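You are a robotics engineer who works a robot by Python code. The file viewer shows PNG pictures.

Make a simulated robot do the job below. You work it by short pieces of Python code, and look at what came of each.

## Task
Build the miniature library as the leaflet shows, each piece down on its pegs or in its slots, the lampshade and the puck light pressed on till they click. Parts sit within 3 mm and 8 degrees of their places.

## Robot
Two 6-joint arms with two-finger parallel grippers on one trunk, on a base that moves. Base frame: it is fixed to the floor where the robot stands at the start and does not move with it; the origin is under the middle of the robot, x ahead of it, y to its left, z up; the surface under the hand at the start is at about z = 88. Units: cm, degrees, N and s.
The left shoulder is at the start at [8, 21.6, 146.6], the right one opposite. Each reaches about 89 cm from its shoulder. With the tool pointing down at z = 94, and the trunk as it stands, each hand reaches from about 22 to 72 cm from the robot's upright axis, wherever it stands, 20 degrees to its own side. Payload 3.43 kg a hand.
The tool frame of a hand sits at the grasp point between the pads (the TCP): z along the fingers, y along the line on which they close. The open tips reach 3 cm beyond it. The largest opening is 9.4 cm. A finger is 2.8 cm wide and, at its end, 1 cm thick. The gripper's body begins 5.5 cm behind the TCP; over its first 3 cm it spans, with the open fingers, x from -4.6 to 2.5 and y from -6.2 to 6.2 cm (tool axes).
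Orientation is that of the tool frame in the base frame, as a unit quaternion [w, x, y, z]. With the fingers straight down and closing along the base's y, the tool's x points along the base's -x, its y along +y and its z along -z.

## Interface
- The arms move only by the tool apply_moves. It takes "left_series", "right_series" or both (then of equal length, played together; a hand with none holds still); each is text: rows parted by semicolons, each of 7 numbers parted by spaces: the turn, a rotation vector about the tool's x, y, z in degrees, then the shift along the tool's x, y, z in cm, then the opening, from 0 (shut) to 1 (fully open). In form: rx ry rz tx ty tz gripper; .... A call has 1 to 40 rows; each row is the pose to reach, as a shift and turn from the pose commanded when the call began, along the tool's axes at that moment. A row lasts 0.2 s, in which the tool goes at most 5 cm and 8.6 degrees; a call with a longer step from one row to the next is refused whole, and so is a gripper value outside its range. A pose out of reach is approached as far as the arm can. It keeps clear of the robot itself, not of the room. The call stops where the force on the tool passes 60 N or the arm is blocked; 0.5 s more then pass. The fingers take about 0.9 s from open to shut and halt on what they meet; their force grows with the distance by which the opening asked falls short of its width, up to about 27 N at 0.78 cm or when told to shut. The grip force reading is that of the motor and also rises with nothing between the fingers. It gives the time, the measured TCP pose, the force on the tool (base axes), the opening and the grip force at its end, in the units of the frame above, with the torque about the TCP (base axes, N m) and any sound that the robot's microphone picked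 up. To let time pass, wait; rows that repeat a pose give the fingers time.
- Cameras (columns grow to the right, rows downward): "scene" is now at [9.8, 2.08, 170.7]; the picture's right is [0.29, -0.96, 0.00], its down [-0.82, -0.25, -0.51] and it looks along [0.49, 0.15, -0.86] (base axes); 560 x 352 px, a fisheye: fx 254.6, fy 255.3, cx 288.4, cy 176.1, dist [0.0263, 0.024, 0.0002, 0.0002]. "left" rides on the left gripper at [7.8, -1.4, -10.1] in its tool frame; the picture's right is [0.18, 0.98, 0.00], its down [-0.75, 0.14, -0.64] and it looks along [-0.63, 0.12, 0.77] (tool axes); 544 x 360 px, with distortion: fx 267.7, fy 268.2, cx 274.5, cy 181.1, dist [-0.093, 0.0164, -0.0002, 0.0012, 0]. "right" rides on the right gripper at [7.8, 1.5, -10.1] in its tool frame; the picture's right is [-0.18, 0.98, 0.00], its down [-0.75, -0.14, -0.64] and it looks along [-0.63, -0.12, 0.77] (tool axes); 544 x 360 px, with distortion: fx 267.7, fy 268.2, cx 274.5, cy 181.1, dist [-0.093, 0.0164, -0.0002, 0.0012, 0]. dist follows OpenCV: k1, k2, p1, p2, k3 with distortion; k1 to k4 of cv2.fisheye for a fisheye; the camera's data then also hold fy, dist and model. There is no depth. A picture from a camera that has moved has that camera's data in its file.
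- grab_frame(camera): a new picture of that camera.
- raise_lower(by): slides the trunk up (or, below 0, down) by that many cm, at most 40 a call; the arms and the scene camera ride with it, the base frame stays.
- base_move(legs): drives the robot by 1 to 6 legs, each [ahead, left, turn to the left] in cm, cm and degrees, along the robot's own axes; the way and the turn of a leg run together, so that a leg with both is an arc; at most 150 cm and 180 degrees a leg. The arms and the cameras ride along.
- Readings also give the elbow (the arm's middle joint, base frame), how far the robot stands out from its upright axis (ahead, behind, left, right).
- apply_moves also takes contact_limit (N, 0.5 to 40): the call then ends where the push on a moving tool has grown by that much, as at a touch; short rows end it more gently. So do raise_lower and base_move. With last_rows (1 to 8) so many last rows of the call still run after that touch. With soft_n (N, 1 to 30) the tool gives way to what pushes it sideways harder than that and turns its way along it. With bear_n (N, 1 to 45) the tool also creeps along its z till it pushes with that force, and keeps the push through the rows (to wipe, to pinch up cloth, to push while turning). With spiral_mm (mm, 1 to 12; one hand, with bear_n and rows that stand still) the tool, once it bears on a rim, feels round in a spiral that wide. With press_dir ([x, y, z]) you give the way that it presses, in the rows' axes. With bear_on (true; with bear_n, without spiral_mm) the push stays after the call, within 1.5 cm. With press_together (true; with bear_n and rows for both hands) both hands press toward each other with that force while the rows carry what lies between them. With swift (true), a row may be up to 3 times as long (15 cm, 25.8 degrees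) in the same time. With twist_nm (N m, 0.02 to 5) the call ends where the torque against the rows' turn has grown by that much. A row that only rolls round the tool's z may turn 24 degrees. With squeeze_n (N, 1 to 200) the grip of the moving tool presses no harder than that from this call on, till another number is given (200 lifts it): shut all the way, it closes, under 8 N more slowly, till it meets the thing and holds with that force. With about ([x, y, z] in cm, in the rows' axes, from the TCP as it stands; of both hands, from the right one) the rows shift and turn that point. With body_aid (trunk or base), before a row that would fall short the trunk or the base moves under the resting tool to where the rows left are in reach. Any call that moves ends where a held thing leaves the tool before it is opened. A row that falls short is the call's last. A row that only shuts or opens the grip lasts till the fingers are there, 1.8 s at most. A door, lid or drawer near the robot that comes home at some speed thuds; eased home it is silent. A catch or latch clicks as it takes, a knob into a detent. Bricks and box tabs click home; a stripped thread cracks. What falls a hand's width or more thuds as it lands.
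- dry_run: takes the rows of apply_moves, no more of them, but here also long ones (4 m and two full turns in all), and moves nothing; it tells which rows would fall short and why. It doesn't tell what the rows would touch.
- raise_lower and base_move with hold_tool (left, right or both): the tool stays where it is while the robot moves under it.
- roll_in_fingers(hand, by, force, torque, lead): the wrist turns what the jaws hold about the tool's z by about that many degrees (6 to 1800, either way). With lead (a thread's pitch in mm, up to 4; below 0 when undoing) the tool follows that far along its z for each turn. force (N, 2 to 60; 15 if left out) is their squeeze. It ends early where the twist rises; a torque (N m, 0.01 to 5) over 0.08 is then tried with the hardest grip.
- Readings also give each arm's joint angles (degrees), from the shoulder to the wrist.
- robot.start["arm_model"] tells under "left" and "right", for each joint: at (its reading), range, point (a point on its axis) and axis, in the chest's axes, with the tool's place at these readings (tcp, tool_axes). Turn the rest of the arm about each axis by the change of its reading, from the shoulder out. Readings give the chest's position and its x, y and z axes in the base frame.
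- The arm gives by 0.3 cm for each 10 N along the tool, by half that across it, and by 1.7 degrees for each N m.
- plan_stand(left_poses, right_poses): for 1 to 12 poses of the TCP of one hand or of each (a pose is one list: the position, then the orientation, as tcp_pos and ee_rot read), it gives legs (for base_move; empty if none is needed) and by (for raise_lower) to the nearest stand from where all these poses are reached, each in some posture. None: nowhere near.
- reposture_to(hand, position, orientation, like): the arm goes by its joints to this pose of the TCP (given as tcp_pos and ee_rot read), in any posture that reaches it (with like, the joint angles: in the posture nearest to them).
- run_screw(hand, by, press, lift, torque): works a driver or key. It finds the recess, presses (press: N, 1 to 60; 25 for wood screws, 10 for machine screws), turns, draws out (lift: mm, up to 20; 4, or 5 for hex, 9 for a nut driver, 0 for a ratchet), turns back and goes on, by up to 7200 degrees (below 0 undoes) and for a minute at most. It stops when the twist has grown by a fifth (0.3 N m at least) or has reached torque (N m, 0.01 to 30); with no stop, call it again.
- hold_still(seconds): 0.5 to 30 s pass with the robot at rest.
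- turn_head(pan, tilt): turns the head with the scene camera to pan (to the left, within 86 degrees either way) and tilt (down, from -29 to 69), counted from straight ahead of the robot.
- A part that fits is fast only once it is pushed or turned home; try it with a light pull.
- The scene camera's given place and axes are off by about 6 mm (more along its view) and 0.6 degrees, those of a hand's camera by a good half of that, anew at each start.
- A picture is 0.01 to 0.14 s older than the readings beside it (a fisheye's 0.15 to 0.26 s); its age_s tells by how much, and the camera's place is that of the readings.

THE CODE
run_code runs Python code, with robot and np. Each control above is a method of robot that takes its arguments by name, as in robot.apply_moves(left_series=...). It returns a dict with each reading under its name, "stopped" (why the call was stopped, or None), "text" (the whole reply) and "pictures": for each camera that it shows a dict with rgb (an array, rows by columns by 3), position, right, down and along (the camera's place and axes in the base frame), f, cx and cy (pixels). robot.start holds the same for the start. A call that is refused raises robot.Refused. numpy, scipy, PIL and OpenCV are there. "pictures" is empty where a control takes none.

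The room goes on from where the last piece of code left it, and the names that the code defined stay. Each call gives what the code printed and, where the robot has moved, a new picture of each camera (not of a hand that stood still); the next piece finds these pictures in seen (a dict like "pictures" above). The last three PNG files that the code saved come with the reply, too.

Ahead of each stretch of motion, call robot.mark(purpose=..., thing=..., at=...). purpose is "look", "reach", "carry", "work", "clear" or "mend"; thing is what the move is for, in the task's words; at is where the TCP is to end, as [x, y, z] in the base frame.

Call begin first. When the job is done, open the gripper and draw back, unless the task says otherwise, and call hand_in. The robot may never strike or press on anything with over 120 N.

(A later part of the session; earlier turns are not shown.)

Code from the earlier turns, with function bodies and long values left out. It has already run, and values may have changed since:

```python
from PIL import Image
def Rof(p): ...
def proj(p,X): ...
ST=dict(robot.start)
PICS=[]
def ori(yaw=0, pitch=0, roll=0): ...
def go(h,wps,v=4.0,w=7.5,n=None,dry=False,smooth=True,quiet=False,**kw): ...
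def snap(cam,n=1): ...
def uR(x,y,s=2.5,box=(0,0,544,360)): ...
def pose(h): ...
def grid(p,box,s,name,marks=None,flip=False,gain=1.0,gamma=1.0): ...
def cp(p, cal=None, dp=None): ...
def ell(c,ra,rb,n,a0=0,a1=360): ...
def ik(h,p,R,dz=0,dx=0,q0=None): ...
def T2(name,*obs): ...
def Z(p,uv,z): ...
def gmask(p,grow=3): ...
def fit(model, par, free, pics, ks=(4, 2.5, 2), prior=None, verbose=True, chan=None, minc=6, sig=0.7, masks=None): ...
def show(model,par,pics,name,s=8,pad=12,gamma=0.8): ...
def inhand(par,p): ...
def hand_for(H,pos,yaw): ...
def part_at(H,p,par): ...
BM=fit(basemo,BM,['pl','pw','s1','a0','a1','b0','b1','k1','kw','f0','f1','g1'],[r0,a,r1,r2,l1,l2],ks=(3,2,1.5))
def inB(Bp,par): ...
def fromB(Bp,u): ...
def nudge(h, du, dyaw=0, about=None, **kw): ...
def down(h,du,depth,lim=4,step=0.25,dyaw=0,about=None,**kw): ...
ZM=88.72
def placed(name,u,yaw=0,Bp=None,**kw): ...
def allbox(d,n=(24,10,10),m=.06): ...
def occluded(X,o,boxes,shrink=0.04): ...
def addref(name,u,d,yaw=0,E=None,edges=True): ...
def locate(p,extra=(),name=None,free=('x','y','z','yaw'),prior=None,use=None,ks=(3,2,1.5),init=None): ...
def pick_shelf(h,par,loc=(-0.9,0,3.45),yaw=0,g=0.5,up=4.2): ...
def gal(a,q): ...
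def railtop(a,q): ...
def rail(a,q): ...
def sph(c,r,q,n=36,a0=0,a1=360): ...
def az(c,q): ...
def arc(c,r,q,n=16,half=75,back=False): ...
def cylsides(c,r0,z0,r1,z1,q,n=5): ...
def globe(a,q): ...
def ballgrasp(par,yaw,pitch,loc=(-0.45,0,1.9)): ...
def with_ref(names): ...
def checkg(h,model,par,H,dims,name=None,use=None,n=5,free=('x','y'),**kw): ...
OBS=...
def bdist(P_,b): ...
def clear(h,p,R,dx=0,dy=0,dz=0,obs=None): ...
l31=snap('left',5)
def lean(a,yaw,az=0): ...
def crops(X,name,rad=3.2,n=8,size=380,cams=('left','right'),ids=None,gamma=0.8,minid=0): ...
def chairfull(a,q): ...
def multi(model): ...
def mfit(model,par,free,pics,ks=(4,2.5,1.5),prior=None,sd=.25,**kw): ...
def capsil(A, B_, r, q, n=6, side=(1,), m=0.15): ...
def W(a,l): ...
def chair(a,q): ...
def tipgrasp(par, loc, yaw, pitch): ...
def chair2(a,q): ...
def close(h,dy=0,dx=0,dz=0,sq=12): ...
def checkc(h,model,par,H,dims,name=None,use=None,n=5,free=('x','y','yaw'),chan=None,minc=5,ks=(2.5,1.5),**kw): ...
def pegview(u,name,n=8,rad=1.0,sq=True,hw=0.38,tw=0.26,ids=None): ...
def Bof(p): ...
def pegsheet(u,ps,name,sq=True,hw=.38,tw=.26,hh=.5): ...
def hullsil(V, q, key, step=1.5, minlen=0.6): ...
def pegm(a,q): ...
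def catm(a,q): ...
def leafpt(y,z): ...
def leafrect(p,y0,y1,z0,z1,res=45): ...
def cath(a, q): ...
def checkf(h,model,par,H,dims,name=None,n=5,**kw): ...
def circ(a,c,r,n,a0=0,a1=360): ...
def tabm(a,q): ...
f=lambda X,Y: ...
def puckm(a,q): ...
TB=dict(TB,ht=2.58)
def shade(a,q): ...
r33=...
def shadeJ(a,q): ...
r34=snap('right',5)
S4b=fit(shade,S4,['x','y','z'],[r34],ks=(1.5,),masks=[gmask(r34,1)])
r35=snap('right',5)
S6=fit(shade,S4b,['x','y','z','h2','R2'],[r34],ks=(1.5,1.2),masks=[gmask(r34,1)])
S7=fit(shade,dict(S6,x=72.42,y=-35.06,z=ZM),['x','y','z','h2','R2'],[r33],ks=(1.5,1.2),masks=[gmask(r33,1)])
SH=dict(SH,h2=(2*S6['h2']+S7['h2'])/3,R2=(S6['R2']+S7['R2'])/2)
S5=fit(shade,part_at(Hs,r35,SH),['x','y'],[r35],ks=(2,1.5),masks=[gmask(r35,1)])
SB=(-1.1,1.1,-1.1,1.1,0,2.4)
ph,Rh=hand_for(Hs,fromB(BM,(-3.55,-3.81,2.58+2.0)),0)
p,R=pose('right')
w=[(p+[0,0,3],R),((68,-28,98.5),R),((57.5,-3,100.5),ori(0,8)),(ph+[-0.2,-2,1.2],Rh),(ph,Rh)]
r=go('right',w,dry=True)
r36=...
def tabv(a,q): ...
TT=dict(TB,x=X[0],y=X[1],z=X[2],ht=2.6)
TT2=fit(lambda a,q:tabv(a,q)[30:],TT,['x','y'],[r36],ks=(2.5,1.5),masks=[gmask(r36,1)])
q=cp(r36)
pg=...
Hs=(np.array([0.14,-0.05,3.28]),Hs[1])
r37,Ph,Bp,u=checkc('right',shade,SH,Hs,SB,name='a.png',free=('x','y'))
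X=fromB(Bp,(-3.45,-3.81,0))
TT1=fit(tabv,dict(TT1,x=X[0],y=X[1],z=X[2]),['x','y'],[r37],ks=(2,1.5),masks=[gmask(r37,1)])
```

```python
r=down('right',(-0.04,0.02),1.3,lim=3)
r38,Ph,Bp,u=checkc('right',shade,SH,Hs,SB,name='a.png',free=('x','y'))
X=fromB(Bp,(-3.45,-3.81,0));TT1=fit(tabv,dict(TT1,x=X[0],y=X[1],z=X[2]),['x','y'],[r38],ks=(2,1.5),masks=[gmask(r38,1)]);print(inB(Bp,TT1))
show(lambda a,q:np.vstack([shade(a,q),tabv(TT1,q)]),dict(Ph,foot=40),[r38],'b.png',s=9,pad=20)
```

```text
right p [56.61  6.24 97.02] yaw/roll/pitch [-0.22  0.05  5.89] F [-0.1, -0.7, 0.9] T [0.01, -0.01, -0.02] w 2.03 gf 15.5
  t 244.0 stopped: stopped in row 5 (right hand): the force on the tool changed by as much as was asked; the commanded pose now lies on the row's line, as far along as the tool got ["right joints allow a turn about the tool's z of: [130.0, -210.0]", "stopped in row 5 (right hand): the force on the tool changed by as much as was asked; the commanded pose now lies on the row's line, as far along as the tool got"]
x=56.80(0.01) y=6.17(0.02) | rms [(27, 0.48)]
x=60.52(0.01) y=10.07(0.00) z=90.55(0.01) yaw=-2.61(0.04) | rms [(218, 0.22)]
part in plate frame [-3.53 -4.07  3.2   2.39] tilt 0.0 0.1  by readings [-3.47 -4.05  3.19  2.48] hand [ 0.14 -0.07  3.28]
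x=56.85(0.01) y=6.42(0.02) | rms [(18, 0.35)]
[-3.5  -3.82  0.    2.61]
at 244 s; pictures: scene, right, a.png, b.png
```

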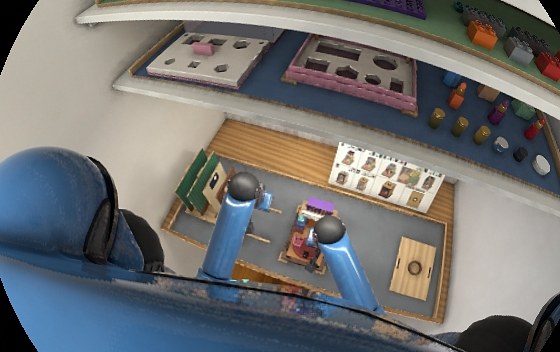

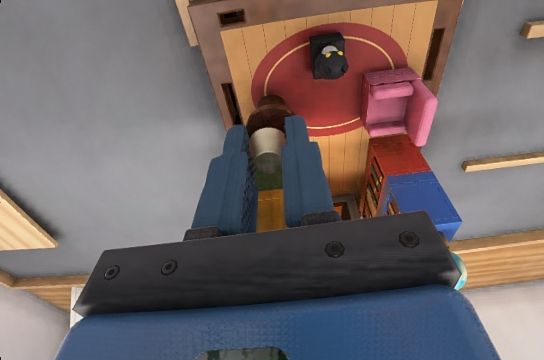

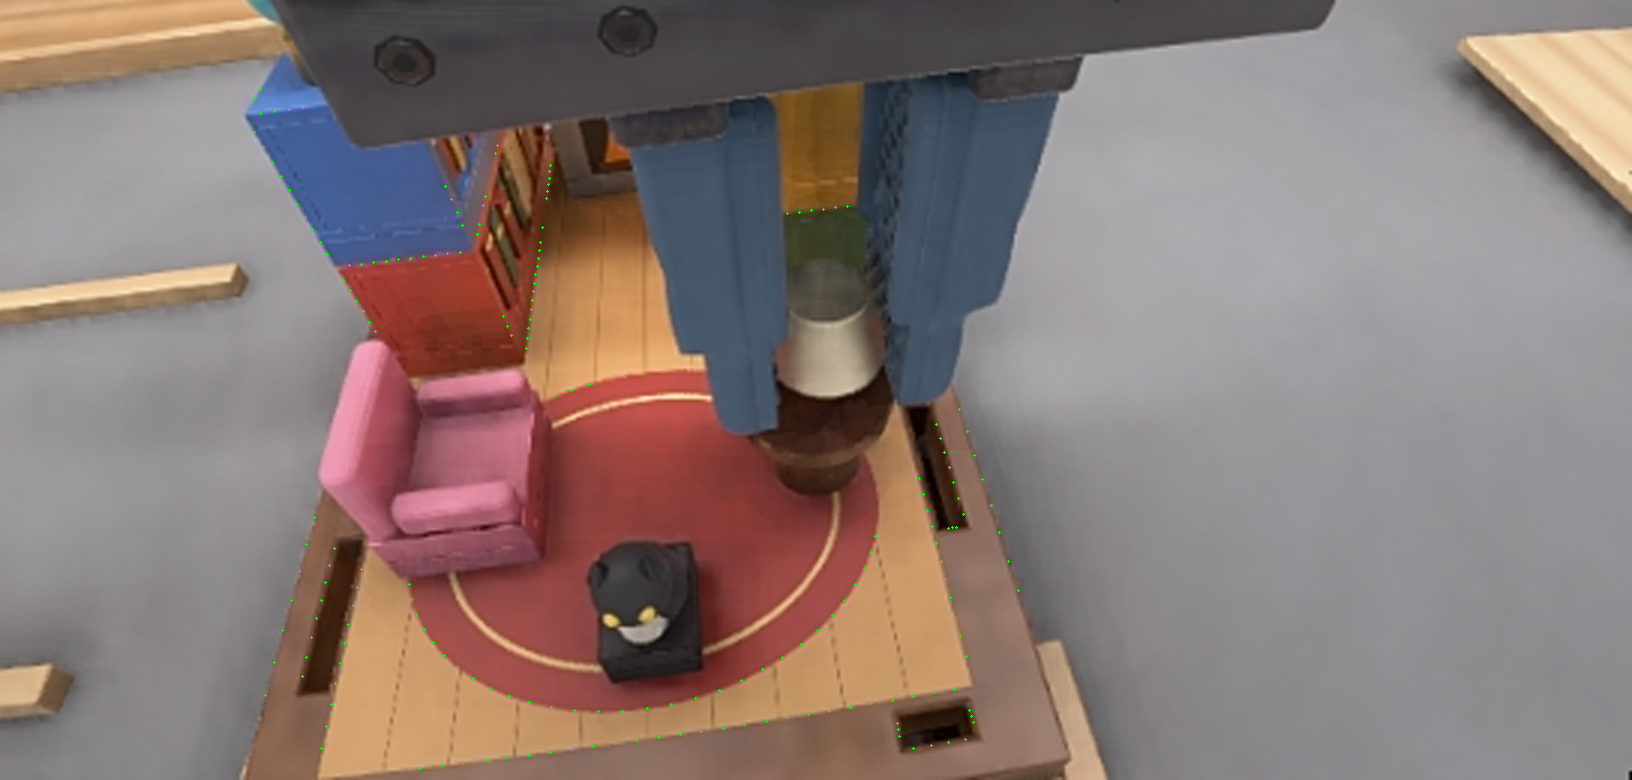

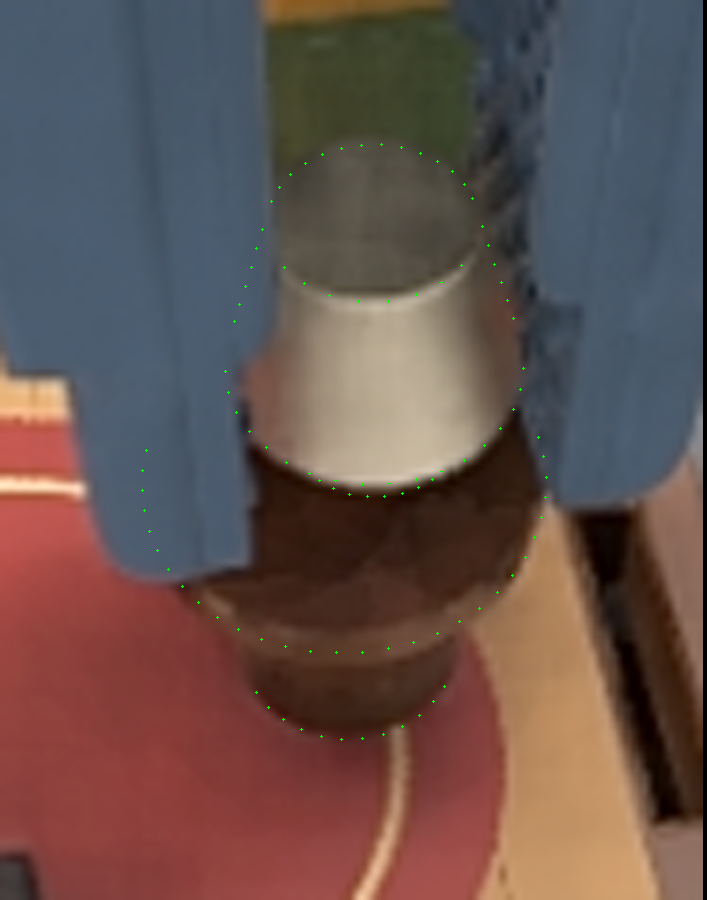

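```python
robot.mark(purpose='mend',thing='lampshade',at=(pose('right')[0]+[0.06,0.24,0.05]).round(1).tolist())
nudge('right',[0.05,0.24,0.08])
r39,Ph,Bp,u=checkc('right',shade,SH,Hs,SB,name='a.png',free=('x','y'))
X=fromB(Bp,(-3.45,-3.81,0));TT1=fit(tabv,dict(TT1,x=X[0],y=X[1],z=X[2]),['x','y'],[r39],ks=(2,1.5),masks=[gmask(r39,1)]);print(inB(Bp,TT1))
show(lambda a,q:np.vstack([shade(a,q),tabv(TT1,q)]),dict(Ph,foot=40),[r39],'a.png',s=9,pad=20)
```

```text
right p [56.54  6.38 97.1 ] yaw/roll/pitch [-0.23 -0.06  5.99] F [-1.0, -2.3, 2.0] T [-0.01, 0.02, 0.03] w 2.03 gf 15.1
  t 244.5 stopped: None ["right joints allow a turn about the tool's z of: [130.0, -210.0]"]
x=56.76(0.01) y=6.31(0.01) | rms [(28, 0.46)]
x=60.42(0.01) y=9.99(0.01) z=90.59(0.01) yaw=-2.58(0.05) | rms [(216, 0.25)]
part in plate frame [-3.49 -3.85  3.24  2.35] tilt -0.1 0.0  by readings [-3.53 -3.92  3.27  2.47] hand [ 0.13 -0.07  3.28]
x=56.81(0.01) y=6.37(0.02) | rms [(25, 0.58)]
[-3.44 -3.78  0.    2.58]
at 245 s; pictures: scene, a.png
```

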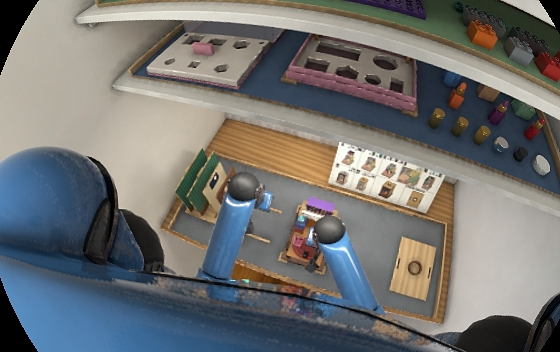

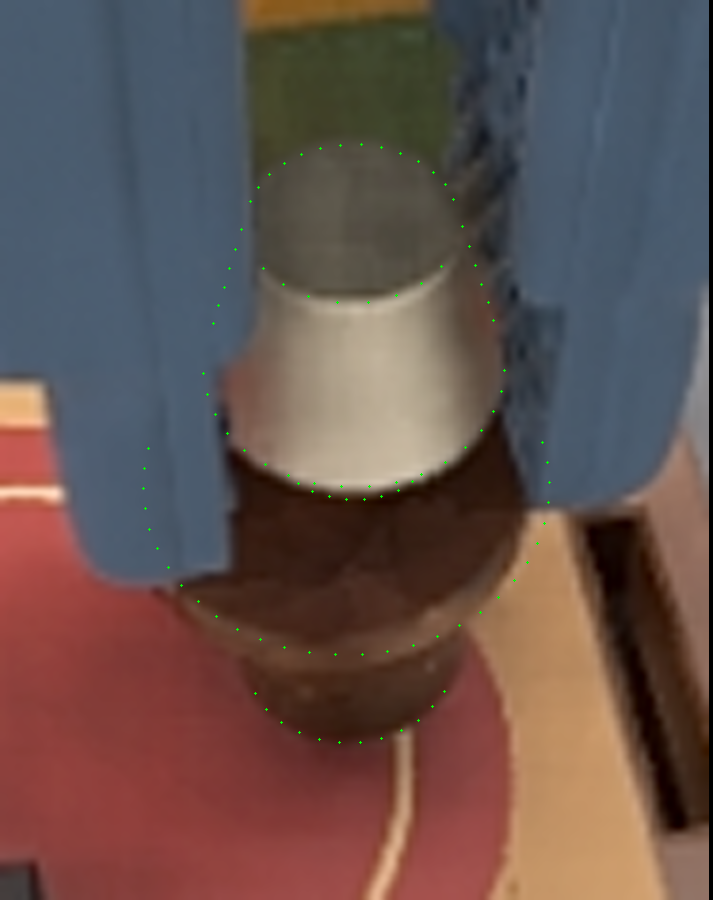

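```python
robot.mark(purpose='mend',thing='lampshade',at=(pose('right')[0]+[0,0,0.2]).round(1).tolist())
nudge('right',[0.0,0.0,0.22])
def shadecheck(nm='a.png'):
    global TT1
    p,Ph,Bp,u=checkc('right',shade,SH,Hs,SB,free=('x','y'))
    X=fromB(Bp,(-3.46,-3.81,0));TT0=dict(TT1,x=X[0],y=X[1],z=X[2]);TT1=fit(tabv,TT0,['x','y'],[p],ks=(2,1.5),masks=[gmask(p,1)]);print('table',inB(Bp,TT1))
    show(lambda a,q:np.vstack([shade(a,q),tabv(TT0,q)]),dict(Ph,foot=40),[p],nm,s=9,pad=20);return p,Ph,Bp,u
r40,Ph,Bp,u=shadecheck()
```

```text
right p [56.52  6.52 97.36] yaw/roll/pitch [-0.24  0.01  5.9 ] F [0.4, 0.8, -0.1] T [-0.01, 0.0, 0.0] w 2.03 gf 15.2
  t 245.0 stopped: None ["right joints allow a turn about the tool's z of: [130.0, -210.0]"]
x=56.73(0.01) y=6.45(0.02) | rms [(28, 0.59)]
x=60.39(0.01) y=10.12(0.01) z=90.67(0.01) yaw=-2.63(0.05) | rms [(228, 0.25)]
part in plate frame [-3.48 -3.84  3.41  2.39] tilt 0.0 0.1  by readings [-3.56 -3.78  3.52  2.46] hand [ 0.13 -0.07  3.28]
x=56.73(0.01) y=6.47(0.01) | rms [(22, 0.39)]
table [-3.49 -3.82  0.    2.63]
at 245 s; pictures: scene, a.png
```

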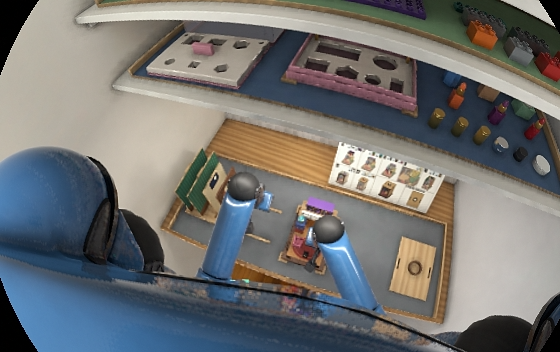

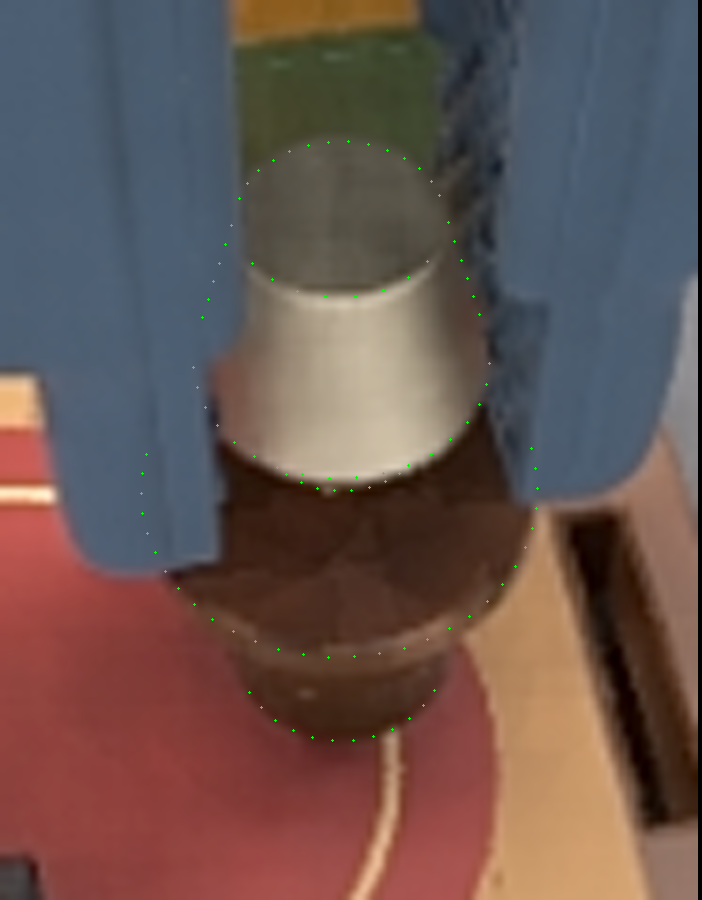

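```python
robot.mark(purpose='carry',thing='lampshade',at=(pose('right')[0]-[0,0,0.8]).round(1).tolist())
r=down('right',(0.02,0.03),1.1,lim=4)
r41,Ph,Bp,u=shadecheck()
```

```text
right p [56.72  6.49 96.31] yaw/roll/pitch [-0.24 -0.05  5.86] F [0.3, -0.1, 0.9] T [0.0, 0.0, -0.02] w 2.03 gf 15.1
  t 246.7 stopped: stopped in row 5 (right hand): the force on the tool changed by as much as was asked; the commanded pose now lies on the row's line, as far along as the tool got ["right joints allow a turn about the tool's z of: [130.0, -210.0]", 'heard: snap', "stopped in row 5 (right hand): the force on the tool changed by as much as was asked; the commanded pose now lies on the row's line, as far along as the tool got"]
x=56.93(0.01) y=6.42(0.02) | rms [(27, 0.59)]
x=60.48(0.01) y=10.07(0.00) z=90.40(0.01) yaw=-2.62(0.04) | rms [(210, 0.24)]
part in plate frame [-3.38 -3.81  2.63  2.38] tilt -0.1 0.1  by readings [-3.36 -3.8   2.48  2.47] hand [ 0.13 -0.07  3.28]
x=56.81(0.01) y=6.47(0.02) | rms [(20, 0.56)]
table [-3.5  -3.77  0.    2.62]
at 247 s; pictures: scene, right, a.png
```

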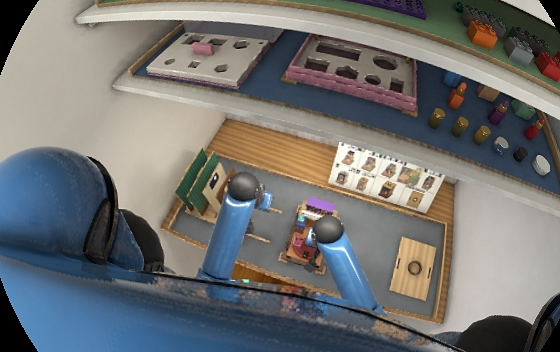

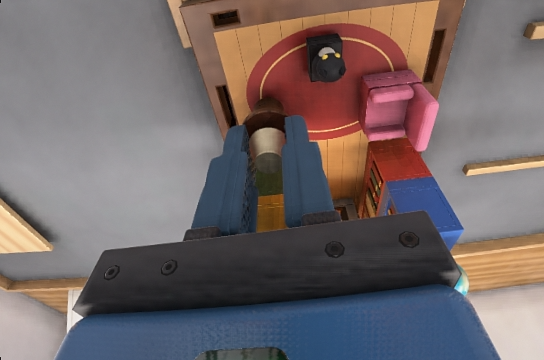

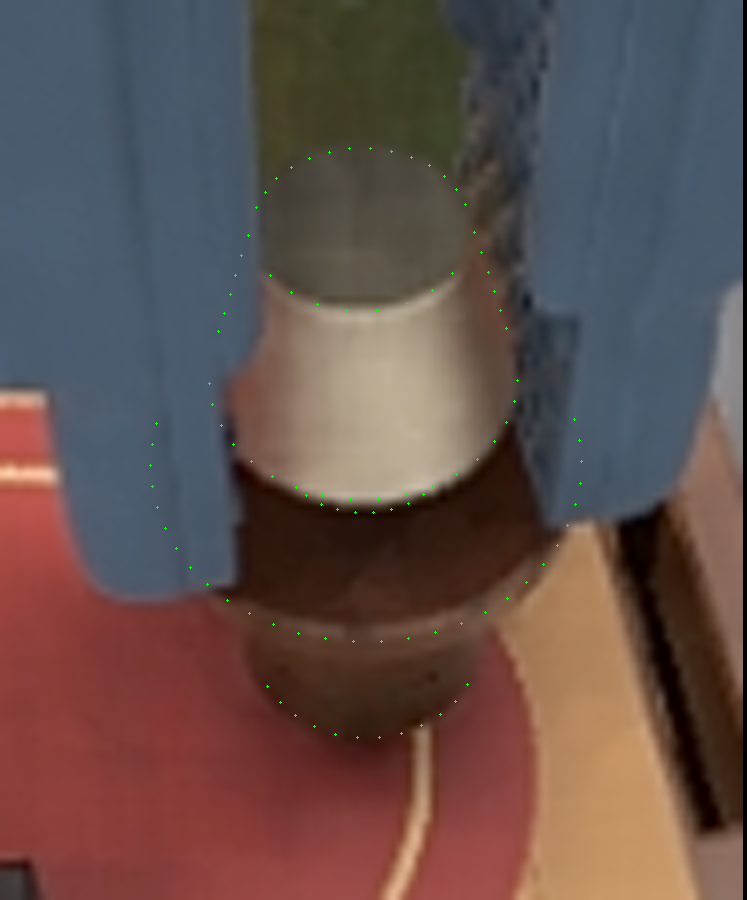

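```python
robot.mark(purpose='work',thing='lampshade',at=(pose('right')[0]+[0,0,0.25]).round(1).tolist())
nudge('right',[-0.03,0.0,0.27])
r42,Ph,Bp,u=shadecheck('b.png')
Image.fromarray(np.hstack([grid(p,(228,88,308,180),9,None,None,True,gamma=.65) for p in(r41,r42)])).save('a.png')
```

```text
right p [56.6   6.49 96.68] yaw/roll/pitch [-0.24  0.02  5.87] F [-0.8, -0.5, 0.4] T [-0.03, -0.01, 0.02] w 2.03 gf 15.3
  t 247.2 stopped: None ["right joints allow a turn about the tool's z of: [130.0, -210.0]"]
x=56.81(0.01) y=6.44(0.02) | rms [(27, 0.57)]
x=60.35(0.01) y=10.09(0.01) z=90.61(0.01) yaw=-2.62(0.05) | rms [(217, 0.28)]
part in plate frame [-3.37 -3.81  2.8   2.38] tilt 0.0 0.1  by readings [-3.48 -3.79  2.85  2.46] hand [ 0.13 -0.06  3.28]
x=56.72(0.01) y=6.47(0.02) | rms [(23, 0.55)]
table [-3.46 -3.78  0.    2.62]
at 247 s; pictures: scene, b.png, a.png
```

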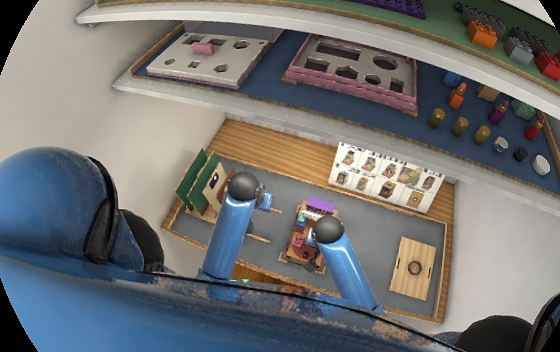

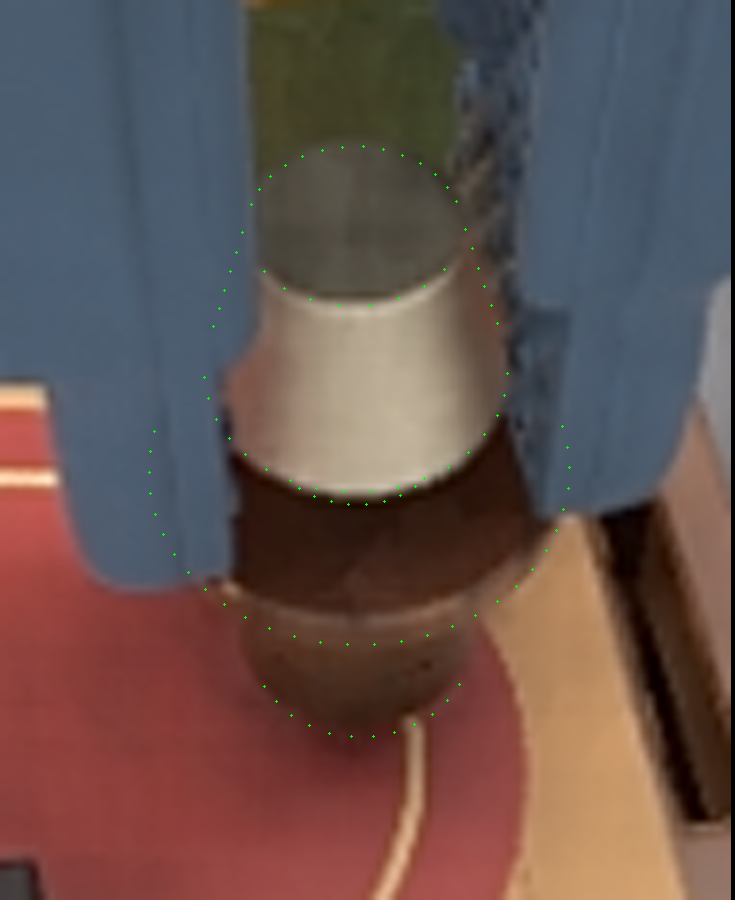

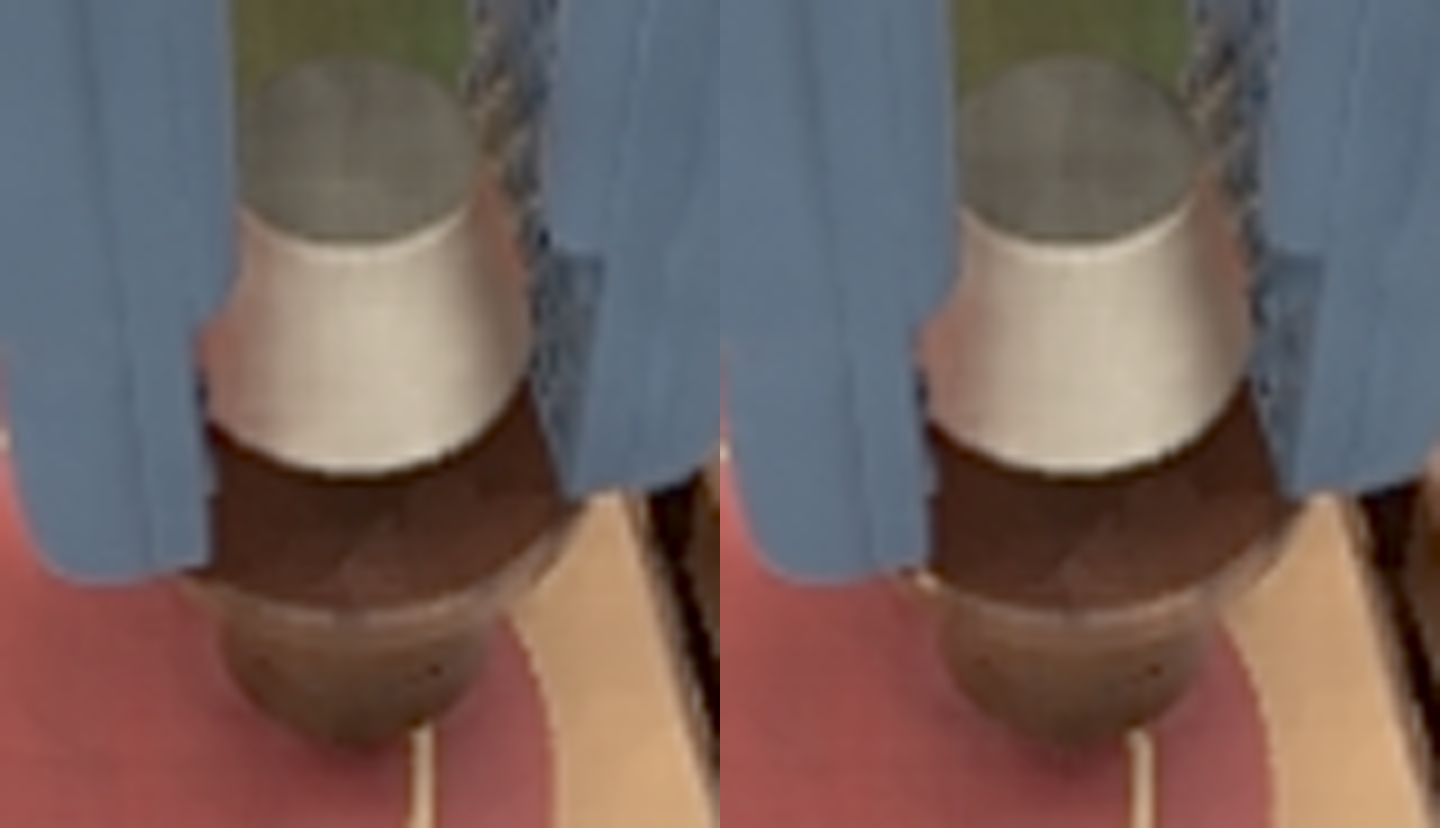

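```python
robot.mark(purpose='work',thing='lampshade',at=(pose('right')[0]-[0,0,0.25]).round(1).tolist())
r=down('right',(-0.02,0.0),0.55,lim=4)
r43,Ph,Bp,u=shadecheck('a.png')
c=[]
for p in PICS:
    if p['cam']=='scene': continue
    q=cp(p);n=0
    for X in[(56,50,106.5),(65,50,106.5),(74,50,106.5),(56,55,106.5),(74,55,106.5),(56,50,90),(74,50,90),(56,55,90),(74,55,90),(59,45.5,106.5),(71,45.5,106.5)]:
        cc=(np.array(X)-q['position'])@Rof(q)
        if cc[2]<3 or np.hypot(cc[0],cc[1])>1.5*cc[2]: continue
        uv=proj(q,X)
        if 3<uv[0]<541 and 3<uv[1]<357 and not gmask(p)[int(uv[1]),int(uv[0])]: n+=1
    if n>=3: c.append((n,p['id'],p['cam'],np.round(q['position']).tolist()))
for x in sorted(c,reverse=True): print(x)
```

```text
right p [56.66  6.55 96.55] yaw/roll/pitch [-0.31 -0.12  5.93] F [0.7, -2.4, 1.1] T [-0.1, -0.04, 0.04] w 2.03 gf 15.4
  t 248.4 stopped: stopped in row 3 (right hand): the force on the tool changed by as much as was asked; the commanded pose now lies on the row's line, as far along as the tool got ["right joints allow a turn about the tool's z of: [130.0, -210.0]", "stopped in row 3 (right hand): the force on the tool changed by as much as was asked; the commanded pose now lies on the row's line, as far along as the tool got"]
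x=56.86(0.01) y=6.47(0.02) | rms [(27, 0.48)]
x=60.47(0.01) y=10.10(0.00) z=90.66(0.01) yaw=-2.75(0.04) | rms [(218, 0.22)]
part in plate frame [-3.43 -3.8   2.62  2.44] tilt -0.1 0.1  by readings [-3.43 -3.75  2.72  2.39] hand [ 0.14 -0.07  3.28]
x=56.90(0.01) y=6.55(0.02) | rms [(18, 0.6)]
table [-3.4  -3.72  0.    2.75]
(8, 99, 'left', [80.0, 30.0, 120.0])
(4, 124, 'left', [59.0, 23.0, 104.0])
(3, 103, 'left', [93.0, 54.0, 105.0])
(3, 19, 'left', [80.0, 26.0, 118.0])
(3, 9, 'left', [47.0, 26.0, 115.0])
(3, 7, 'left', [36.0, 26.0, 115.0])
at 248 s; pictures: scene, a.png
```

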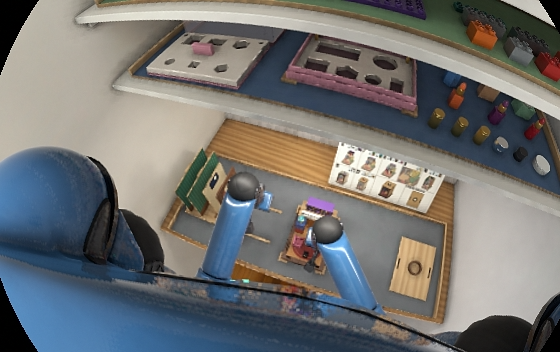

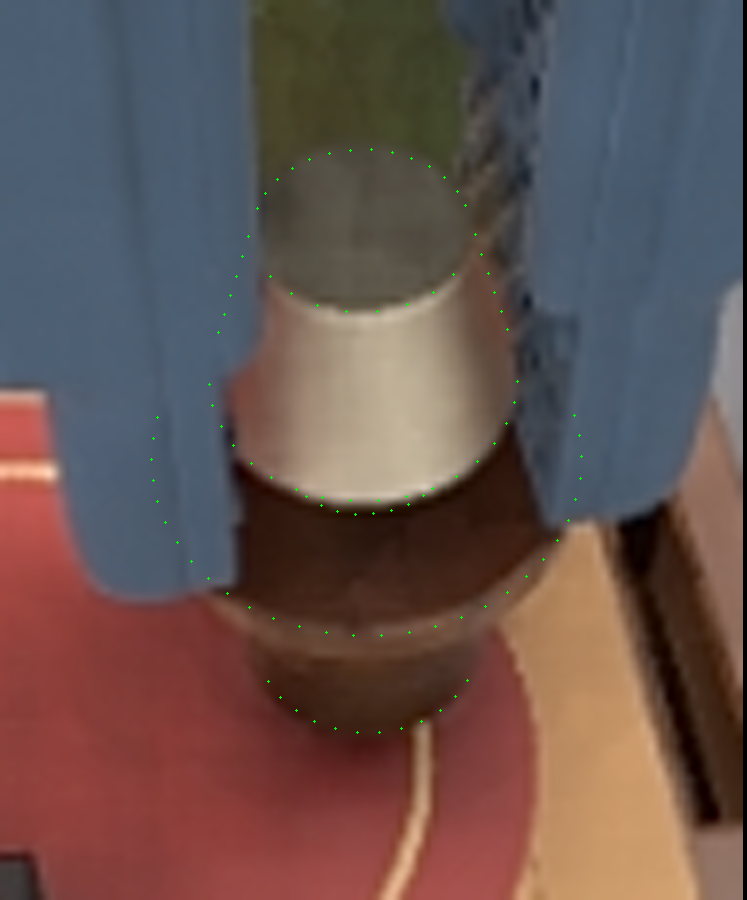

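```python
Image.fromarray(np.hstack([grid(PICS[99],(0,0,220,280),3.4,None,flip=True),grid(PICS[19],(0,0,220,280),3.4,None,flip=True)])).save('a.png')
Image.fromarray(np.hstack([grid(PICS[9],(324,0,544,280),3.4,None,flip=True),grid(PICS[7],(324,0,544,280),3.4,None,flip=True)])).save('b.png')
s=snap('scene',8);grid(s,(160,135,265,235),9,'c.png')
```

```text
at 248 s; pictures: a.png, b.png, c.png
```

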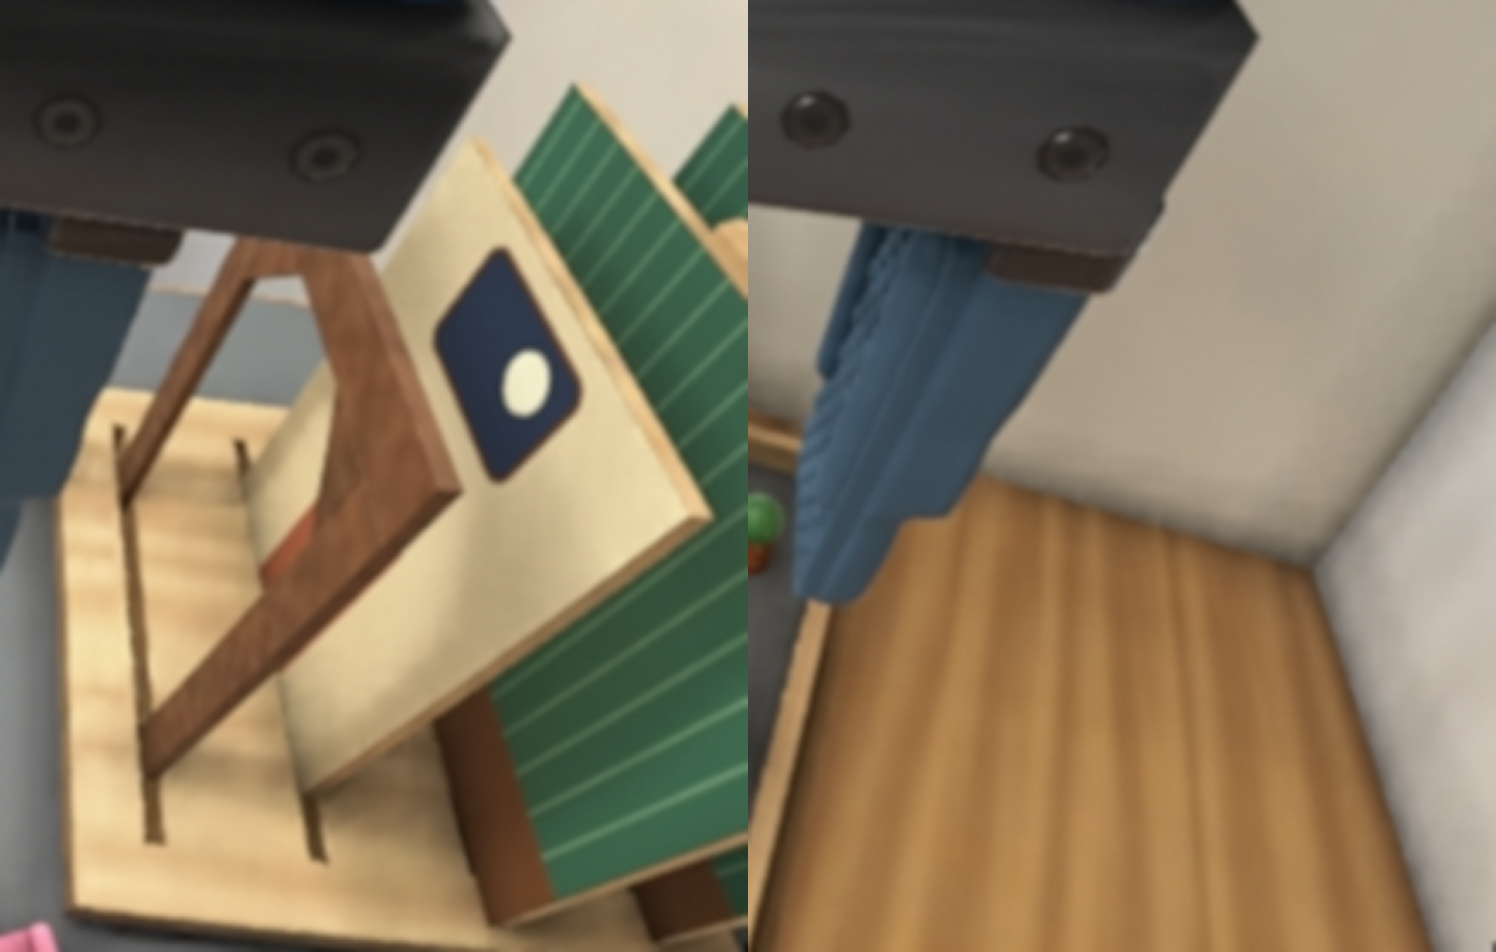

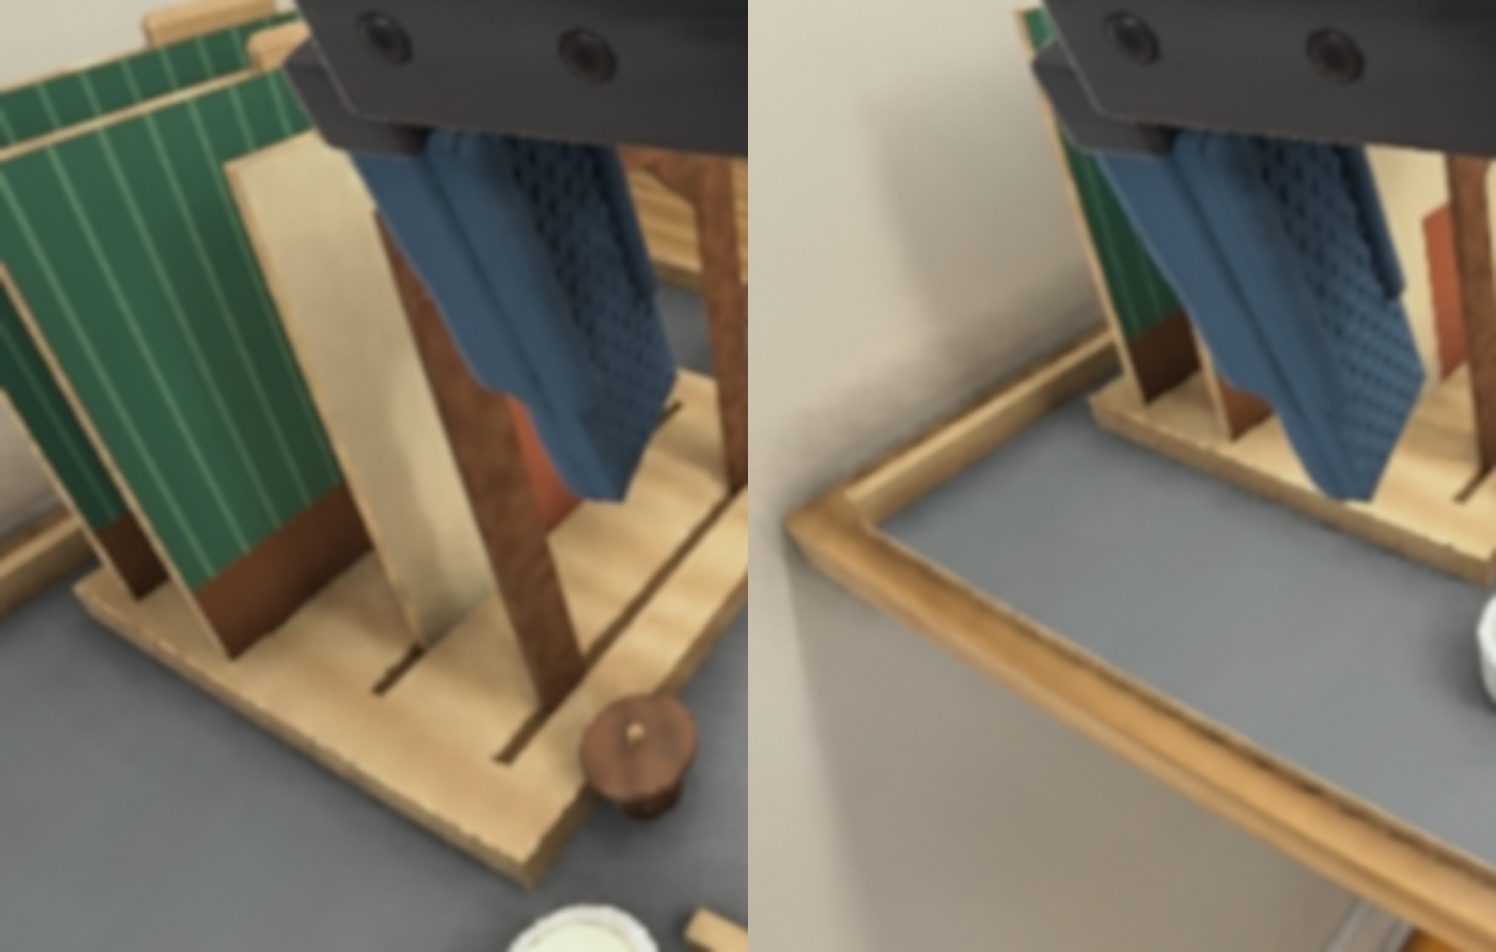

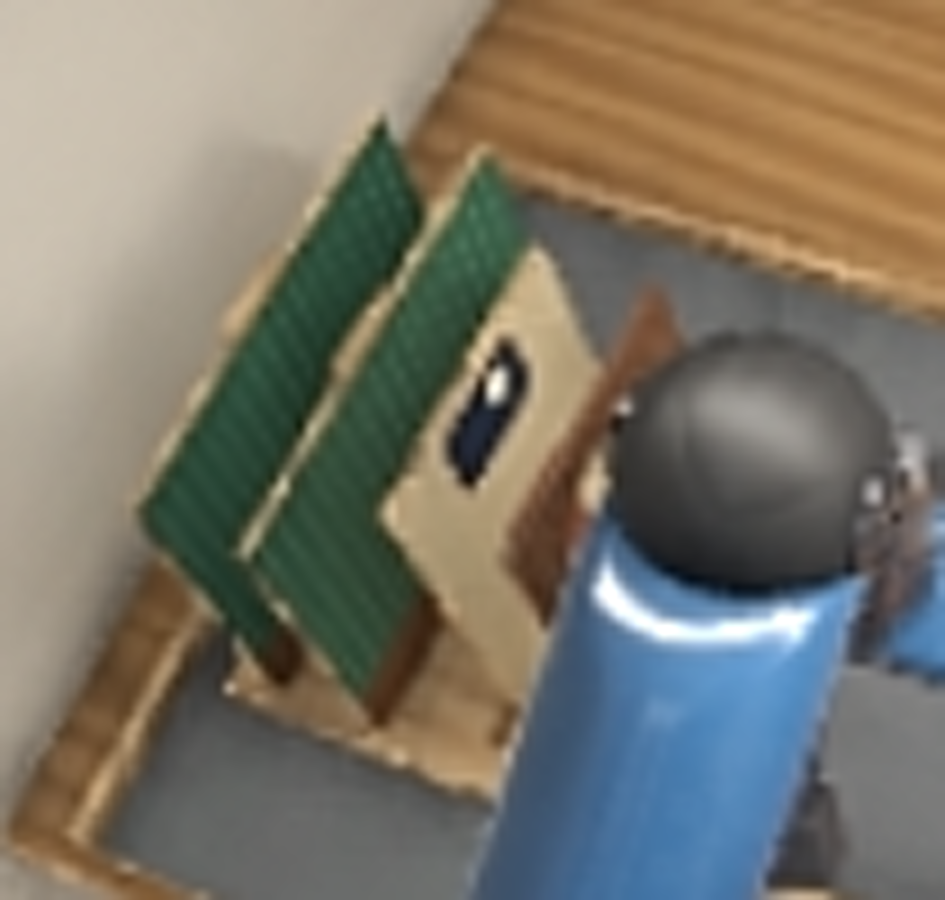

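```python
f99=lambda X,Y:(220-X/3.4-.5,280-Y/3.4-.5);f9=lambda X,Y:(544-X/3.4-.5,280-Y/3.4-.5);fs=lambda X,Y:(160+X/9-.5,135+Y/9-.5)
p99,p9=PICS[99],PICS[9];ZR=90.1
print('back bottom',Z(p9,f9(425,648),ZR),Z(p99,f99(305,795),ZR))
print('side2 bottom',Z(p9,f9(232,660),ZR),Z(p99,f99(497,928),ZR))
print('side1 bottom',Z(p9,f9(137,600),ZR),Z(p99,f99(660,940),ZR),Z(l31,uR(1016,476,2.5),ZR),Z(l31,uR(1137,487,2.5),ZR))
print('arch bottom',Z(p9,f9(542,708),ZR),Z(p99,f99(147,778),ZR))
print('slots',Z(p9,f9(378,692),ZR),Z(p99,f99(318,860),ZR),Z(p9,f9(502,762),ZR),Z(p99,f99(154,842),ZR))
T2('back top near',(p9,f9(240,172)),(p99,f99(472,140)))
T2('back top far',(s,fs(540,250)),(p99,f99(688,515)))
T2('side2 top near',(s,fs(250,560)),(p99,f99(575,85)))
T2('side1 top near',(s,fs(140,515)),(p99,f99(735,103)))
T2('arch top far',(s,fs(660,288)),(p99,f99(441,492)))
```

```text
back bottom [59.08 45.17 90.1 ] [70.75 44.46 90.1 ]
side2 bottom [56.11 50.39 90.1 ] [74.33 49.52 90.1 ]
side1 bottom [56.37 55.44 90.1 ] [74.48 54.58 90.1 ] [74.17 49.43 90.1 ] [74.27 54.39 90.1 ]
arch bottom [58.87 40.4  90.1 ] [70.53 39.43 90.1 ]
slots [57.23 45.3  90.1 ] [72.67 44.43 90.1 ] [56.96 40.32 90.1 ] [72.44 39.41 90.1 ]
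back top near [ 59.1   45.33 106.51] [1.4, 1.2]
back top far [ 70.69  45.22 106.35] [0.4, 2.8]
side2 top near [ 55.76  49.93 106.75] [0.1, 0.3]
side1 top near [ 56.    54.85 106.84] [0.2, 0.7]
arch top far [ 70.54  40.26 106.34] [0.1, 0.8]
at 248 s; pictures: none, as the robot has not moved
```

```python
def marg(h,p,R,bx,by,dz=0):
    ch=np.array(ST['chest position']);dx=bx-ch[0];dy=by-ch[1]
    q,e,pts=ik(h,np.array(p,float)-[0,dy,0],R,dz,dx);pts=np.array(pts)+[0,dy,0]
    S=np.vstack([np.linspace(pts[i],pts[j],15) for i,j in((1,3),(3,5),(5,6))])
    return 'e%.1f el%3.0f w%4.0f s%4.1f'%(e,q[3],q[5],bdist(S,OBS['shelf']).min())
KP={'pick1':((63,55,107.7),177),'lift1':((63,55,110),177),'exit':((48,50,110),177),'mid':((48,30,110),110),'front':((49,10,110),87),'right':((60.2,3.7,108),-3),'left':((60.8,16.4,108),-3),'back':((69.6,9.6,108),87),'arch':((51.3,10.5,109.5),87)}
for bx,by in[(3,8),(3,4),(0,8),(0,4),(-2,8)]:
    print(bx,by)
    for k,(pp,yw) in KP.items(): print('   ',k,marg('left',pp,ori(yw,0),bx,by))
```

```text
3 8
    pick1 e0.0 el 62 w-102 s10.8
    lift1 e0.0 el 65 w-106 s 8.5
    exit e2.4 el108 w-115 s15.0
    mid e3.1 el119 w-115 s16.1
    front e2.3 el107 w-115 s14.2
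    right e0.0 el 70 w-106 s10.5
    left e0.0 el 82 w-111 s10.5
    back e0.0 el 44 w -94 s 9.9
    arch e1.6 el102 w-115 s12.5
3 4
    pick1 e0.0 el 54 w -98 s10.8
    lift1 e0.0 el 58 w-102 s 8.5
    exit e1.9 el103 w-115 s14.6
    mid e3.1 el118 w-115 s16.1
    front e2.6 el111 w-115 s14.6
    right e0.0 el 76 w-108 s10.5
    left e0.0 el 85 w-112 s10.5
    back e0.0 el 50 w -97 s10.5
    arch e1.9 el105 w-115 s12.8
0 8
    pick1 e0.0 el 51 w -97 s10.8
    lift1 e0.0 el 54 w-101 s 8.5
    exit e1.8 el102 w-115 s14.5
    mid e2.7 el113 w-115 s15.6
    front e1.7 el100 w-115 s13.7
    right e0.0 el 61 w-102 s10.5
    left e0.0 el 74 w-107 s10.5
    back e0.1 el 12 w -78 s 6.0
    arch e0.8 el 95 w-115 s11.8
0 4
    pick1 e0.0 el 41 w -92 s10.3
    lift1 e0.0 el 45 w -96 s 8.5
    exit e1.3 el 97 w-115 s14.0
    mid e2.7 el112 w-115 s15.6
    front e2.0 el104 w-115 s14.0
    right e0.0 el 67 w-104 s10.5
    left e0.0 el 77 w-109 s10.5
    back e0.0 el 32 w -88 s 8.5
    arch e1.3 el 99 w-115 s12.2
-2 8
    pick1 e0.0 el 40 w -92 s10.3
    lift1 e0.0 el 45 w -96 s 8.5
    exit e1.3 el 97 w-115 s14.1
    mid e2.4 el108 w-115 s15.2
    front e1.2 el 96 w-115 s13.2
    right e0.0 el 54 w -98 s10.5
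    left e0.0 el 68 w-105 s10.5
    back e1.4 el 12 w -75 s 6.4
    arch e0.2 el 90 w-115 s11.4
at 248 s; pictures: none, as the robot has not moved
```

```python
def wq(h,p,R,bx,by,dz=0):
    ch=np.array(ST['chest position']);dx=bx-ch[0];dy=by-ch[1]
    q,e,pts=ik(h,np.array(p,float)-[0,dy,0],R,dz,dx);return q,e
def needlean(bot,yaw,bx,by,L=18.6,azm=0):
    for a in range(0,41,2):
        R=lean(a,yaw,azm);p=np.array(bot)-R[:,2]*L;q,e=wq('left',p,R,bx,by)
        if e<0.02 and q[5]>-114: return a,np.round(p,1).tolist()
    return None
for bx,by in[(3,6),(1,6),(0,8),(-1,6)]:
    print(bx,by,[needlean(b,87,bx,by) for b in[(57,49,91.3),(57,30,91.3),(54.5,24,91.3),(51.8,19,91.3),(51.8,10,91.3),(51.8,0,91.3)]])
    print('    pickR',marg('left',(64,50,107.7),ori(177,0),bx,by),'| pickR55',marg('left',(64,55,107.7),ori(177,0),bx,by),'| placeR',marg('left',(61.3,3.7,108),ori(-3,0),bx,by))
    print('    pickL55',marg('left',(64,55,107.7),ori(-3,15),bx,by),'| exitL',marg('left',(45,55,110),ori(-3,15),bx,by),marg('left',(47,30,110),ori(-3,15),bx,by),'| exitL20',marg('left',(47,30,110),ori(-3,22),bx,by))
    print('    back',marg('left',(69.7,11.5,108),ori(-93,15),bx,by),marg('left',(71,11.5,109.5),ori(-93,15),bx,by),'| arch',marg('left',(51.3,11.5,109.5),ori(-93,20),bx,by),marg('left',(51.3,9,109.5),ori(-93,25),bx,by))
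```

```text
3 6 [(4, [55.7, 49.0, 109.9]), (10, [53.8, 30.0, 109.6]), (10, [51.3, 24.0, 109.6]), (12, [47.9, 19.0, 109.5]), (12, [47.9, 10.0, 109.5]), (6, [49.9, 0.0, 109.8])]
    pickR e0.0 el 63 w-102 s10.8 | pickR55 e0.0 el 55 w -99 s10.8 | placeR e0.0 el 70 w-106 s10.5
    pickL55 e0.0 el 70 w -92 s11.5 | exitL e0.0 el110 w-111 s20.5 e0.0 el127 w-111 s18.7 | exitL20 e0.0 el130 w-102 s21.2
    back e0.0 el 53 w -95 s11.2 e0.0 el 49 w -95 s 9.7 | arch e0.0 el106 w-114 s12.0 e0.0 el104 w-111 s12.6
1 6 [(0, [57.0, 49.0, 109.9]), (8, [54.4, 30.0, 109.7]), (10, [51.3, 24.0, 109.6]), (10, [48.6, 19.0, 109.6]), (10, [48.6, 10.0, 109.6]), (2, [51.2, 0.0, 109.9])]
    pickR e0.0 el 56 w -99 s10.8 | pickR55 e0.0 el 46 w -94 s10.5 | placeR e0.0 el 64 w-103 s10.5
    pickL55 e0.0 el 65 w -90 s11.5 | exitL e0.0 el107 w-110 s20.5 e0.0 el123 w-110 s18.7 | exitL20 e0.0 el126 w-102 s21.2
    back e0.0 el 43 w -91 s10.3 e0.0 el 38 w -90 s 8.4 | arch e0.0 el102 w-113 s12.0 e0.0 el100 w-110 s12.6
0 8 [(0, [57.0, 49.0, 109.9]), (6, [55.1, 30.0, 109.8]), (8, [51.9, 24.0, 109.7]), (10, [48.6, 19.0, 109.6]), (8, [49.2, 10.0, 109.7]), (0, [51.8, 0.0, 109.9])]
    pickR e0.0 el 55 w -99 s10.8 | pickR55 e0.0 el 46 w -94 s10.5 | placeR e0.0 el 57 w-100 s10.5
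    pickL55 e0.0 el 65 w -89 s11.5 | exitL e0.0 el108 w-110 s20.5 e0.0 el122 w-110 s18.7 | exitL20 e0.0 el125 w-102 s21.2
    back e0.0 el 33 w -85 s 9.1 e0.0 el 24 w -83 s 6.7 | arch e0.0 el 98 w-112 s12.0 e0.0 el 97 w-108 s12.6
-1 6 [(0, [57.0, 49.0, 109.9]), (4, [55.7, 30.0, 109.9]), (8, [51.9, 24.0, 109.7]), (10, [48.6, 19.0, 109.6]), (8, [49.2, 10.0, 109.7]), (0, [51.8, 0.0, 109.9])]
    pickR e0.0 el 47 w -95 s10.6 | pickR55 e0.0 el 34 w -89 s 9.8 | placeR e0.0 el 57 w-100 s10.5
    pickL55 e0.0 el 58 w -86 s11.5 | exitL e0.0 el104 w-109 s20.5 e0.0 el120 w-110 s18.7 | exitL20 e0.0 el123 w-102 s21.2
    back e0.0 el 26 w -83 s 8.4 e0.2 el 12 w -77 s 5.0 | arch e0.0 el 97 w-112 s12.0 e0.0 el 96 w-109 s12.6
at 248 s; pictures: none, as the robot has not moved
```

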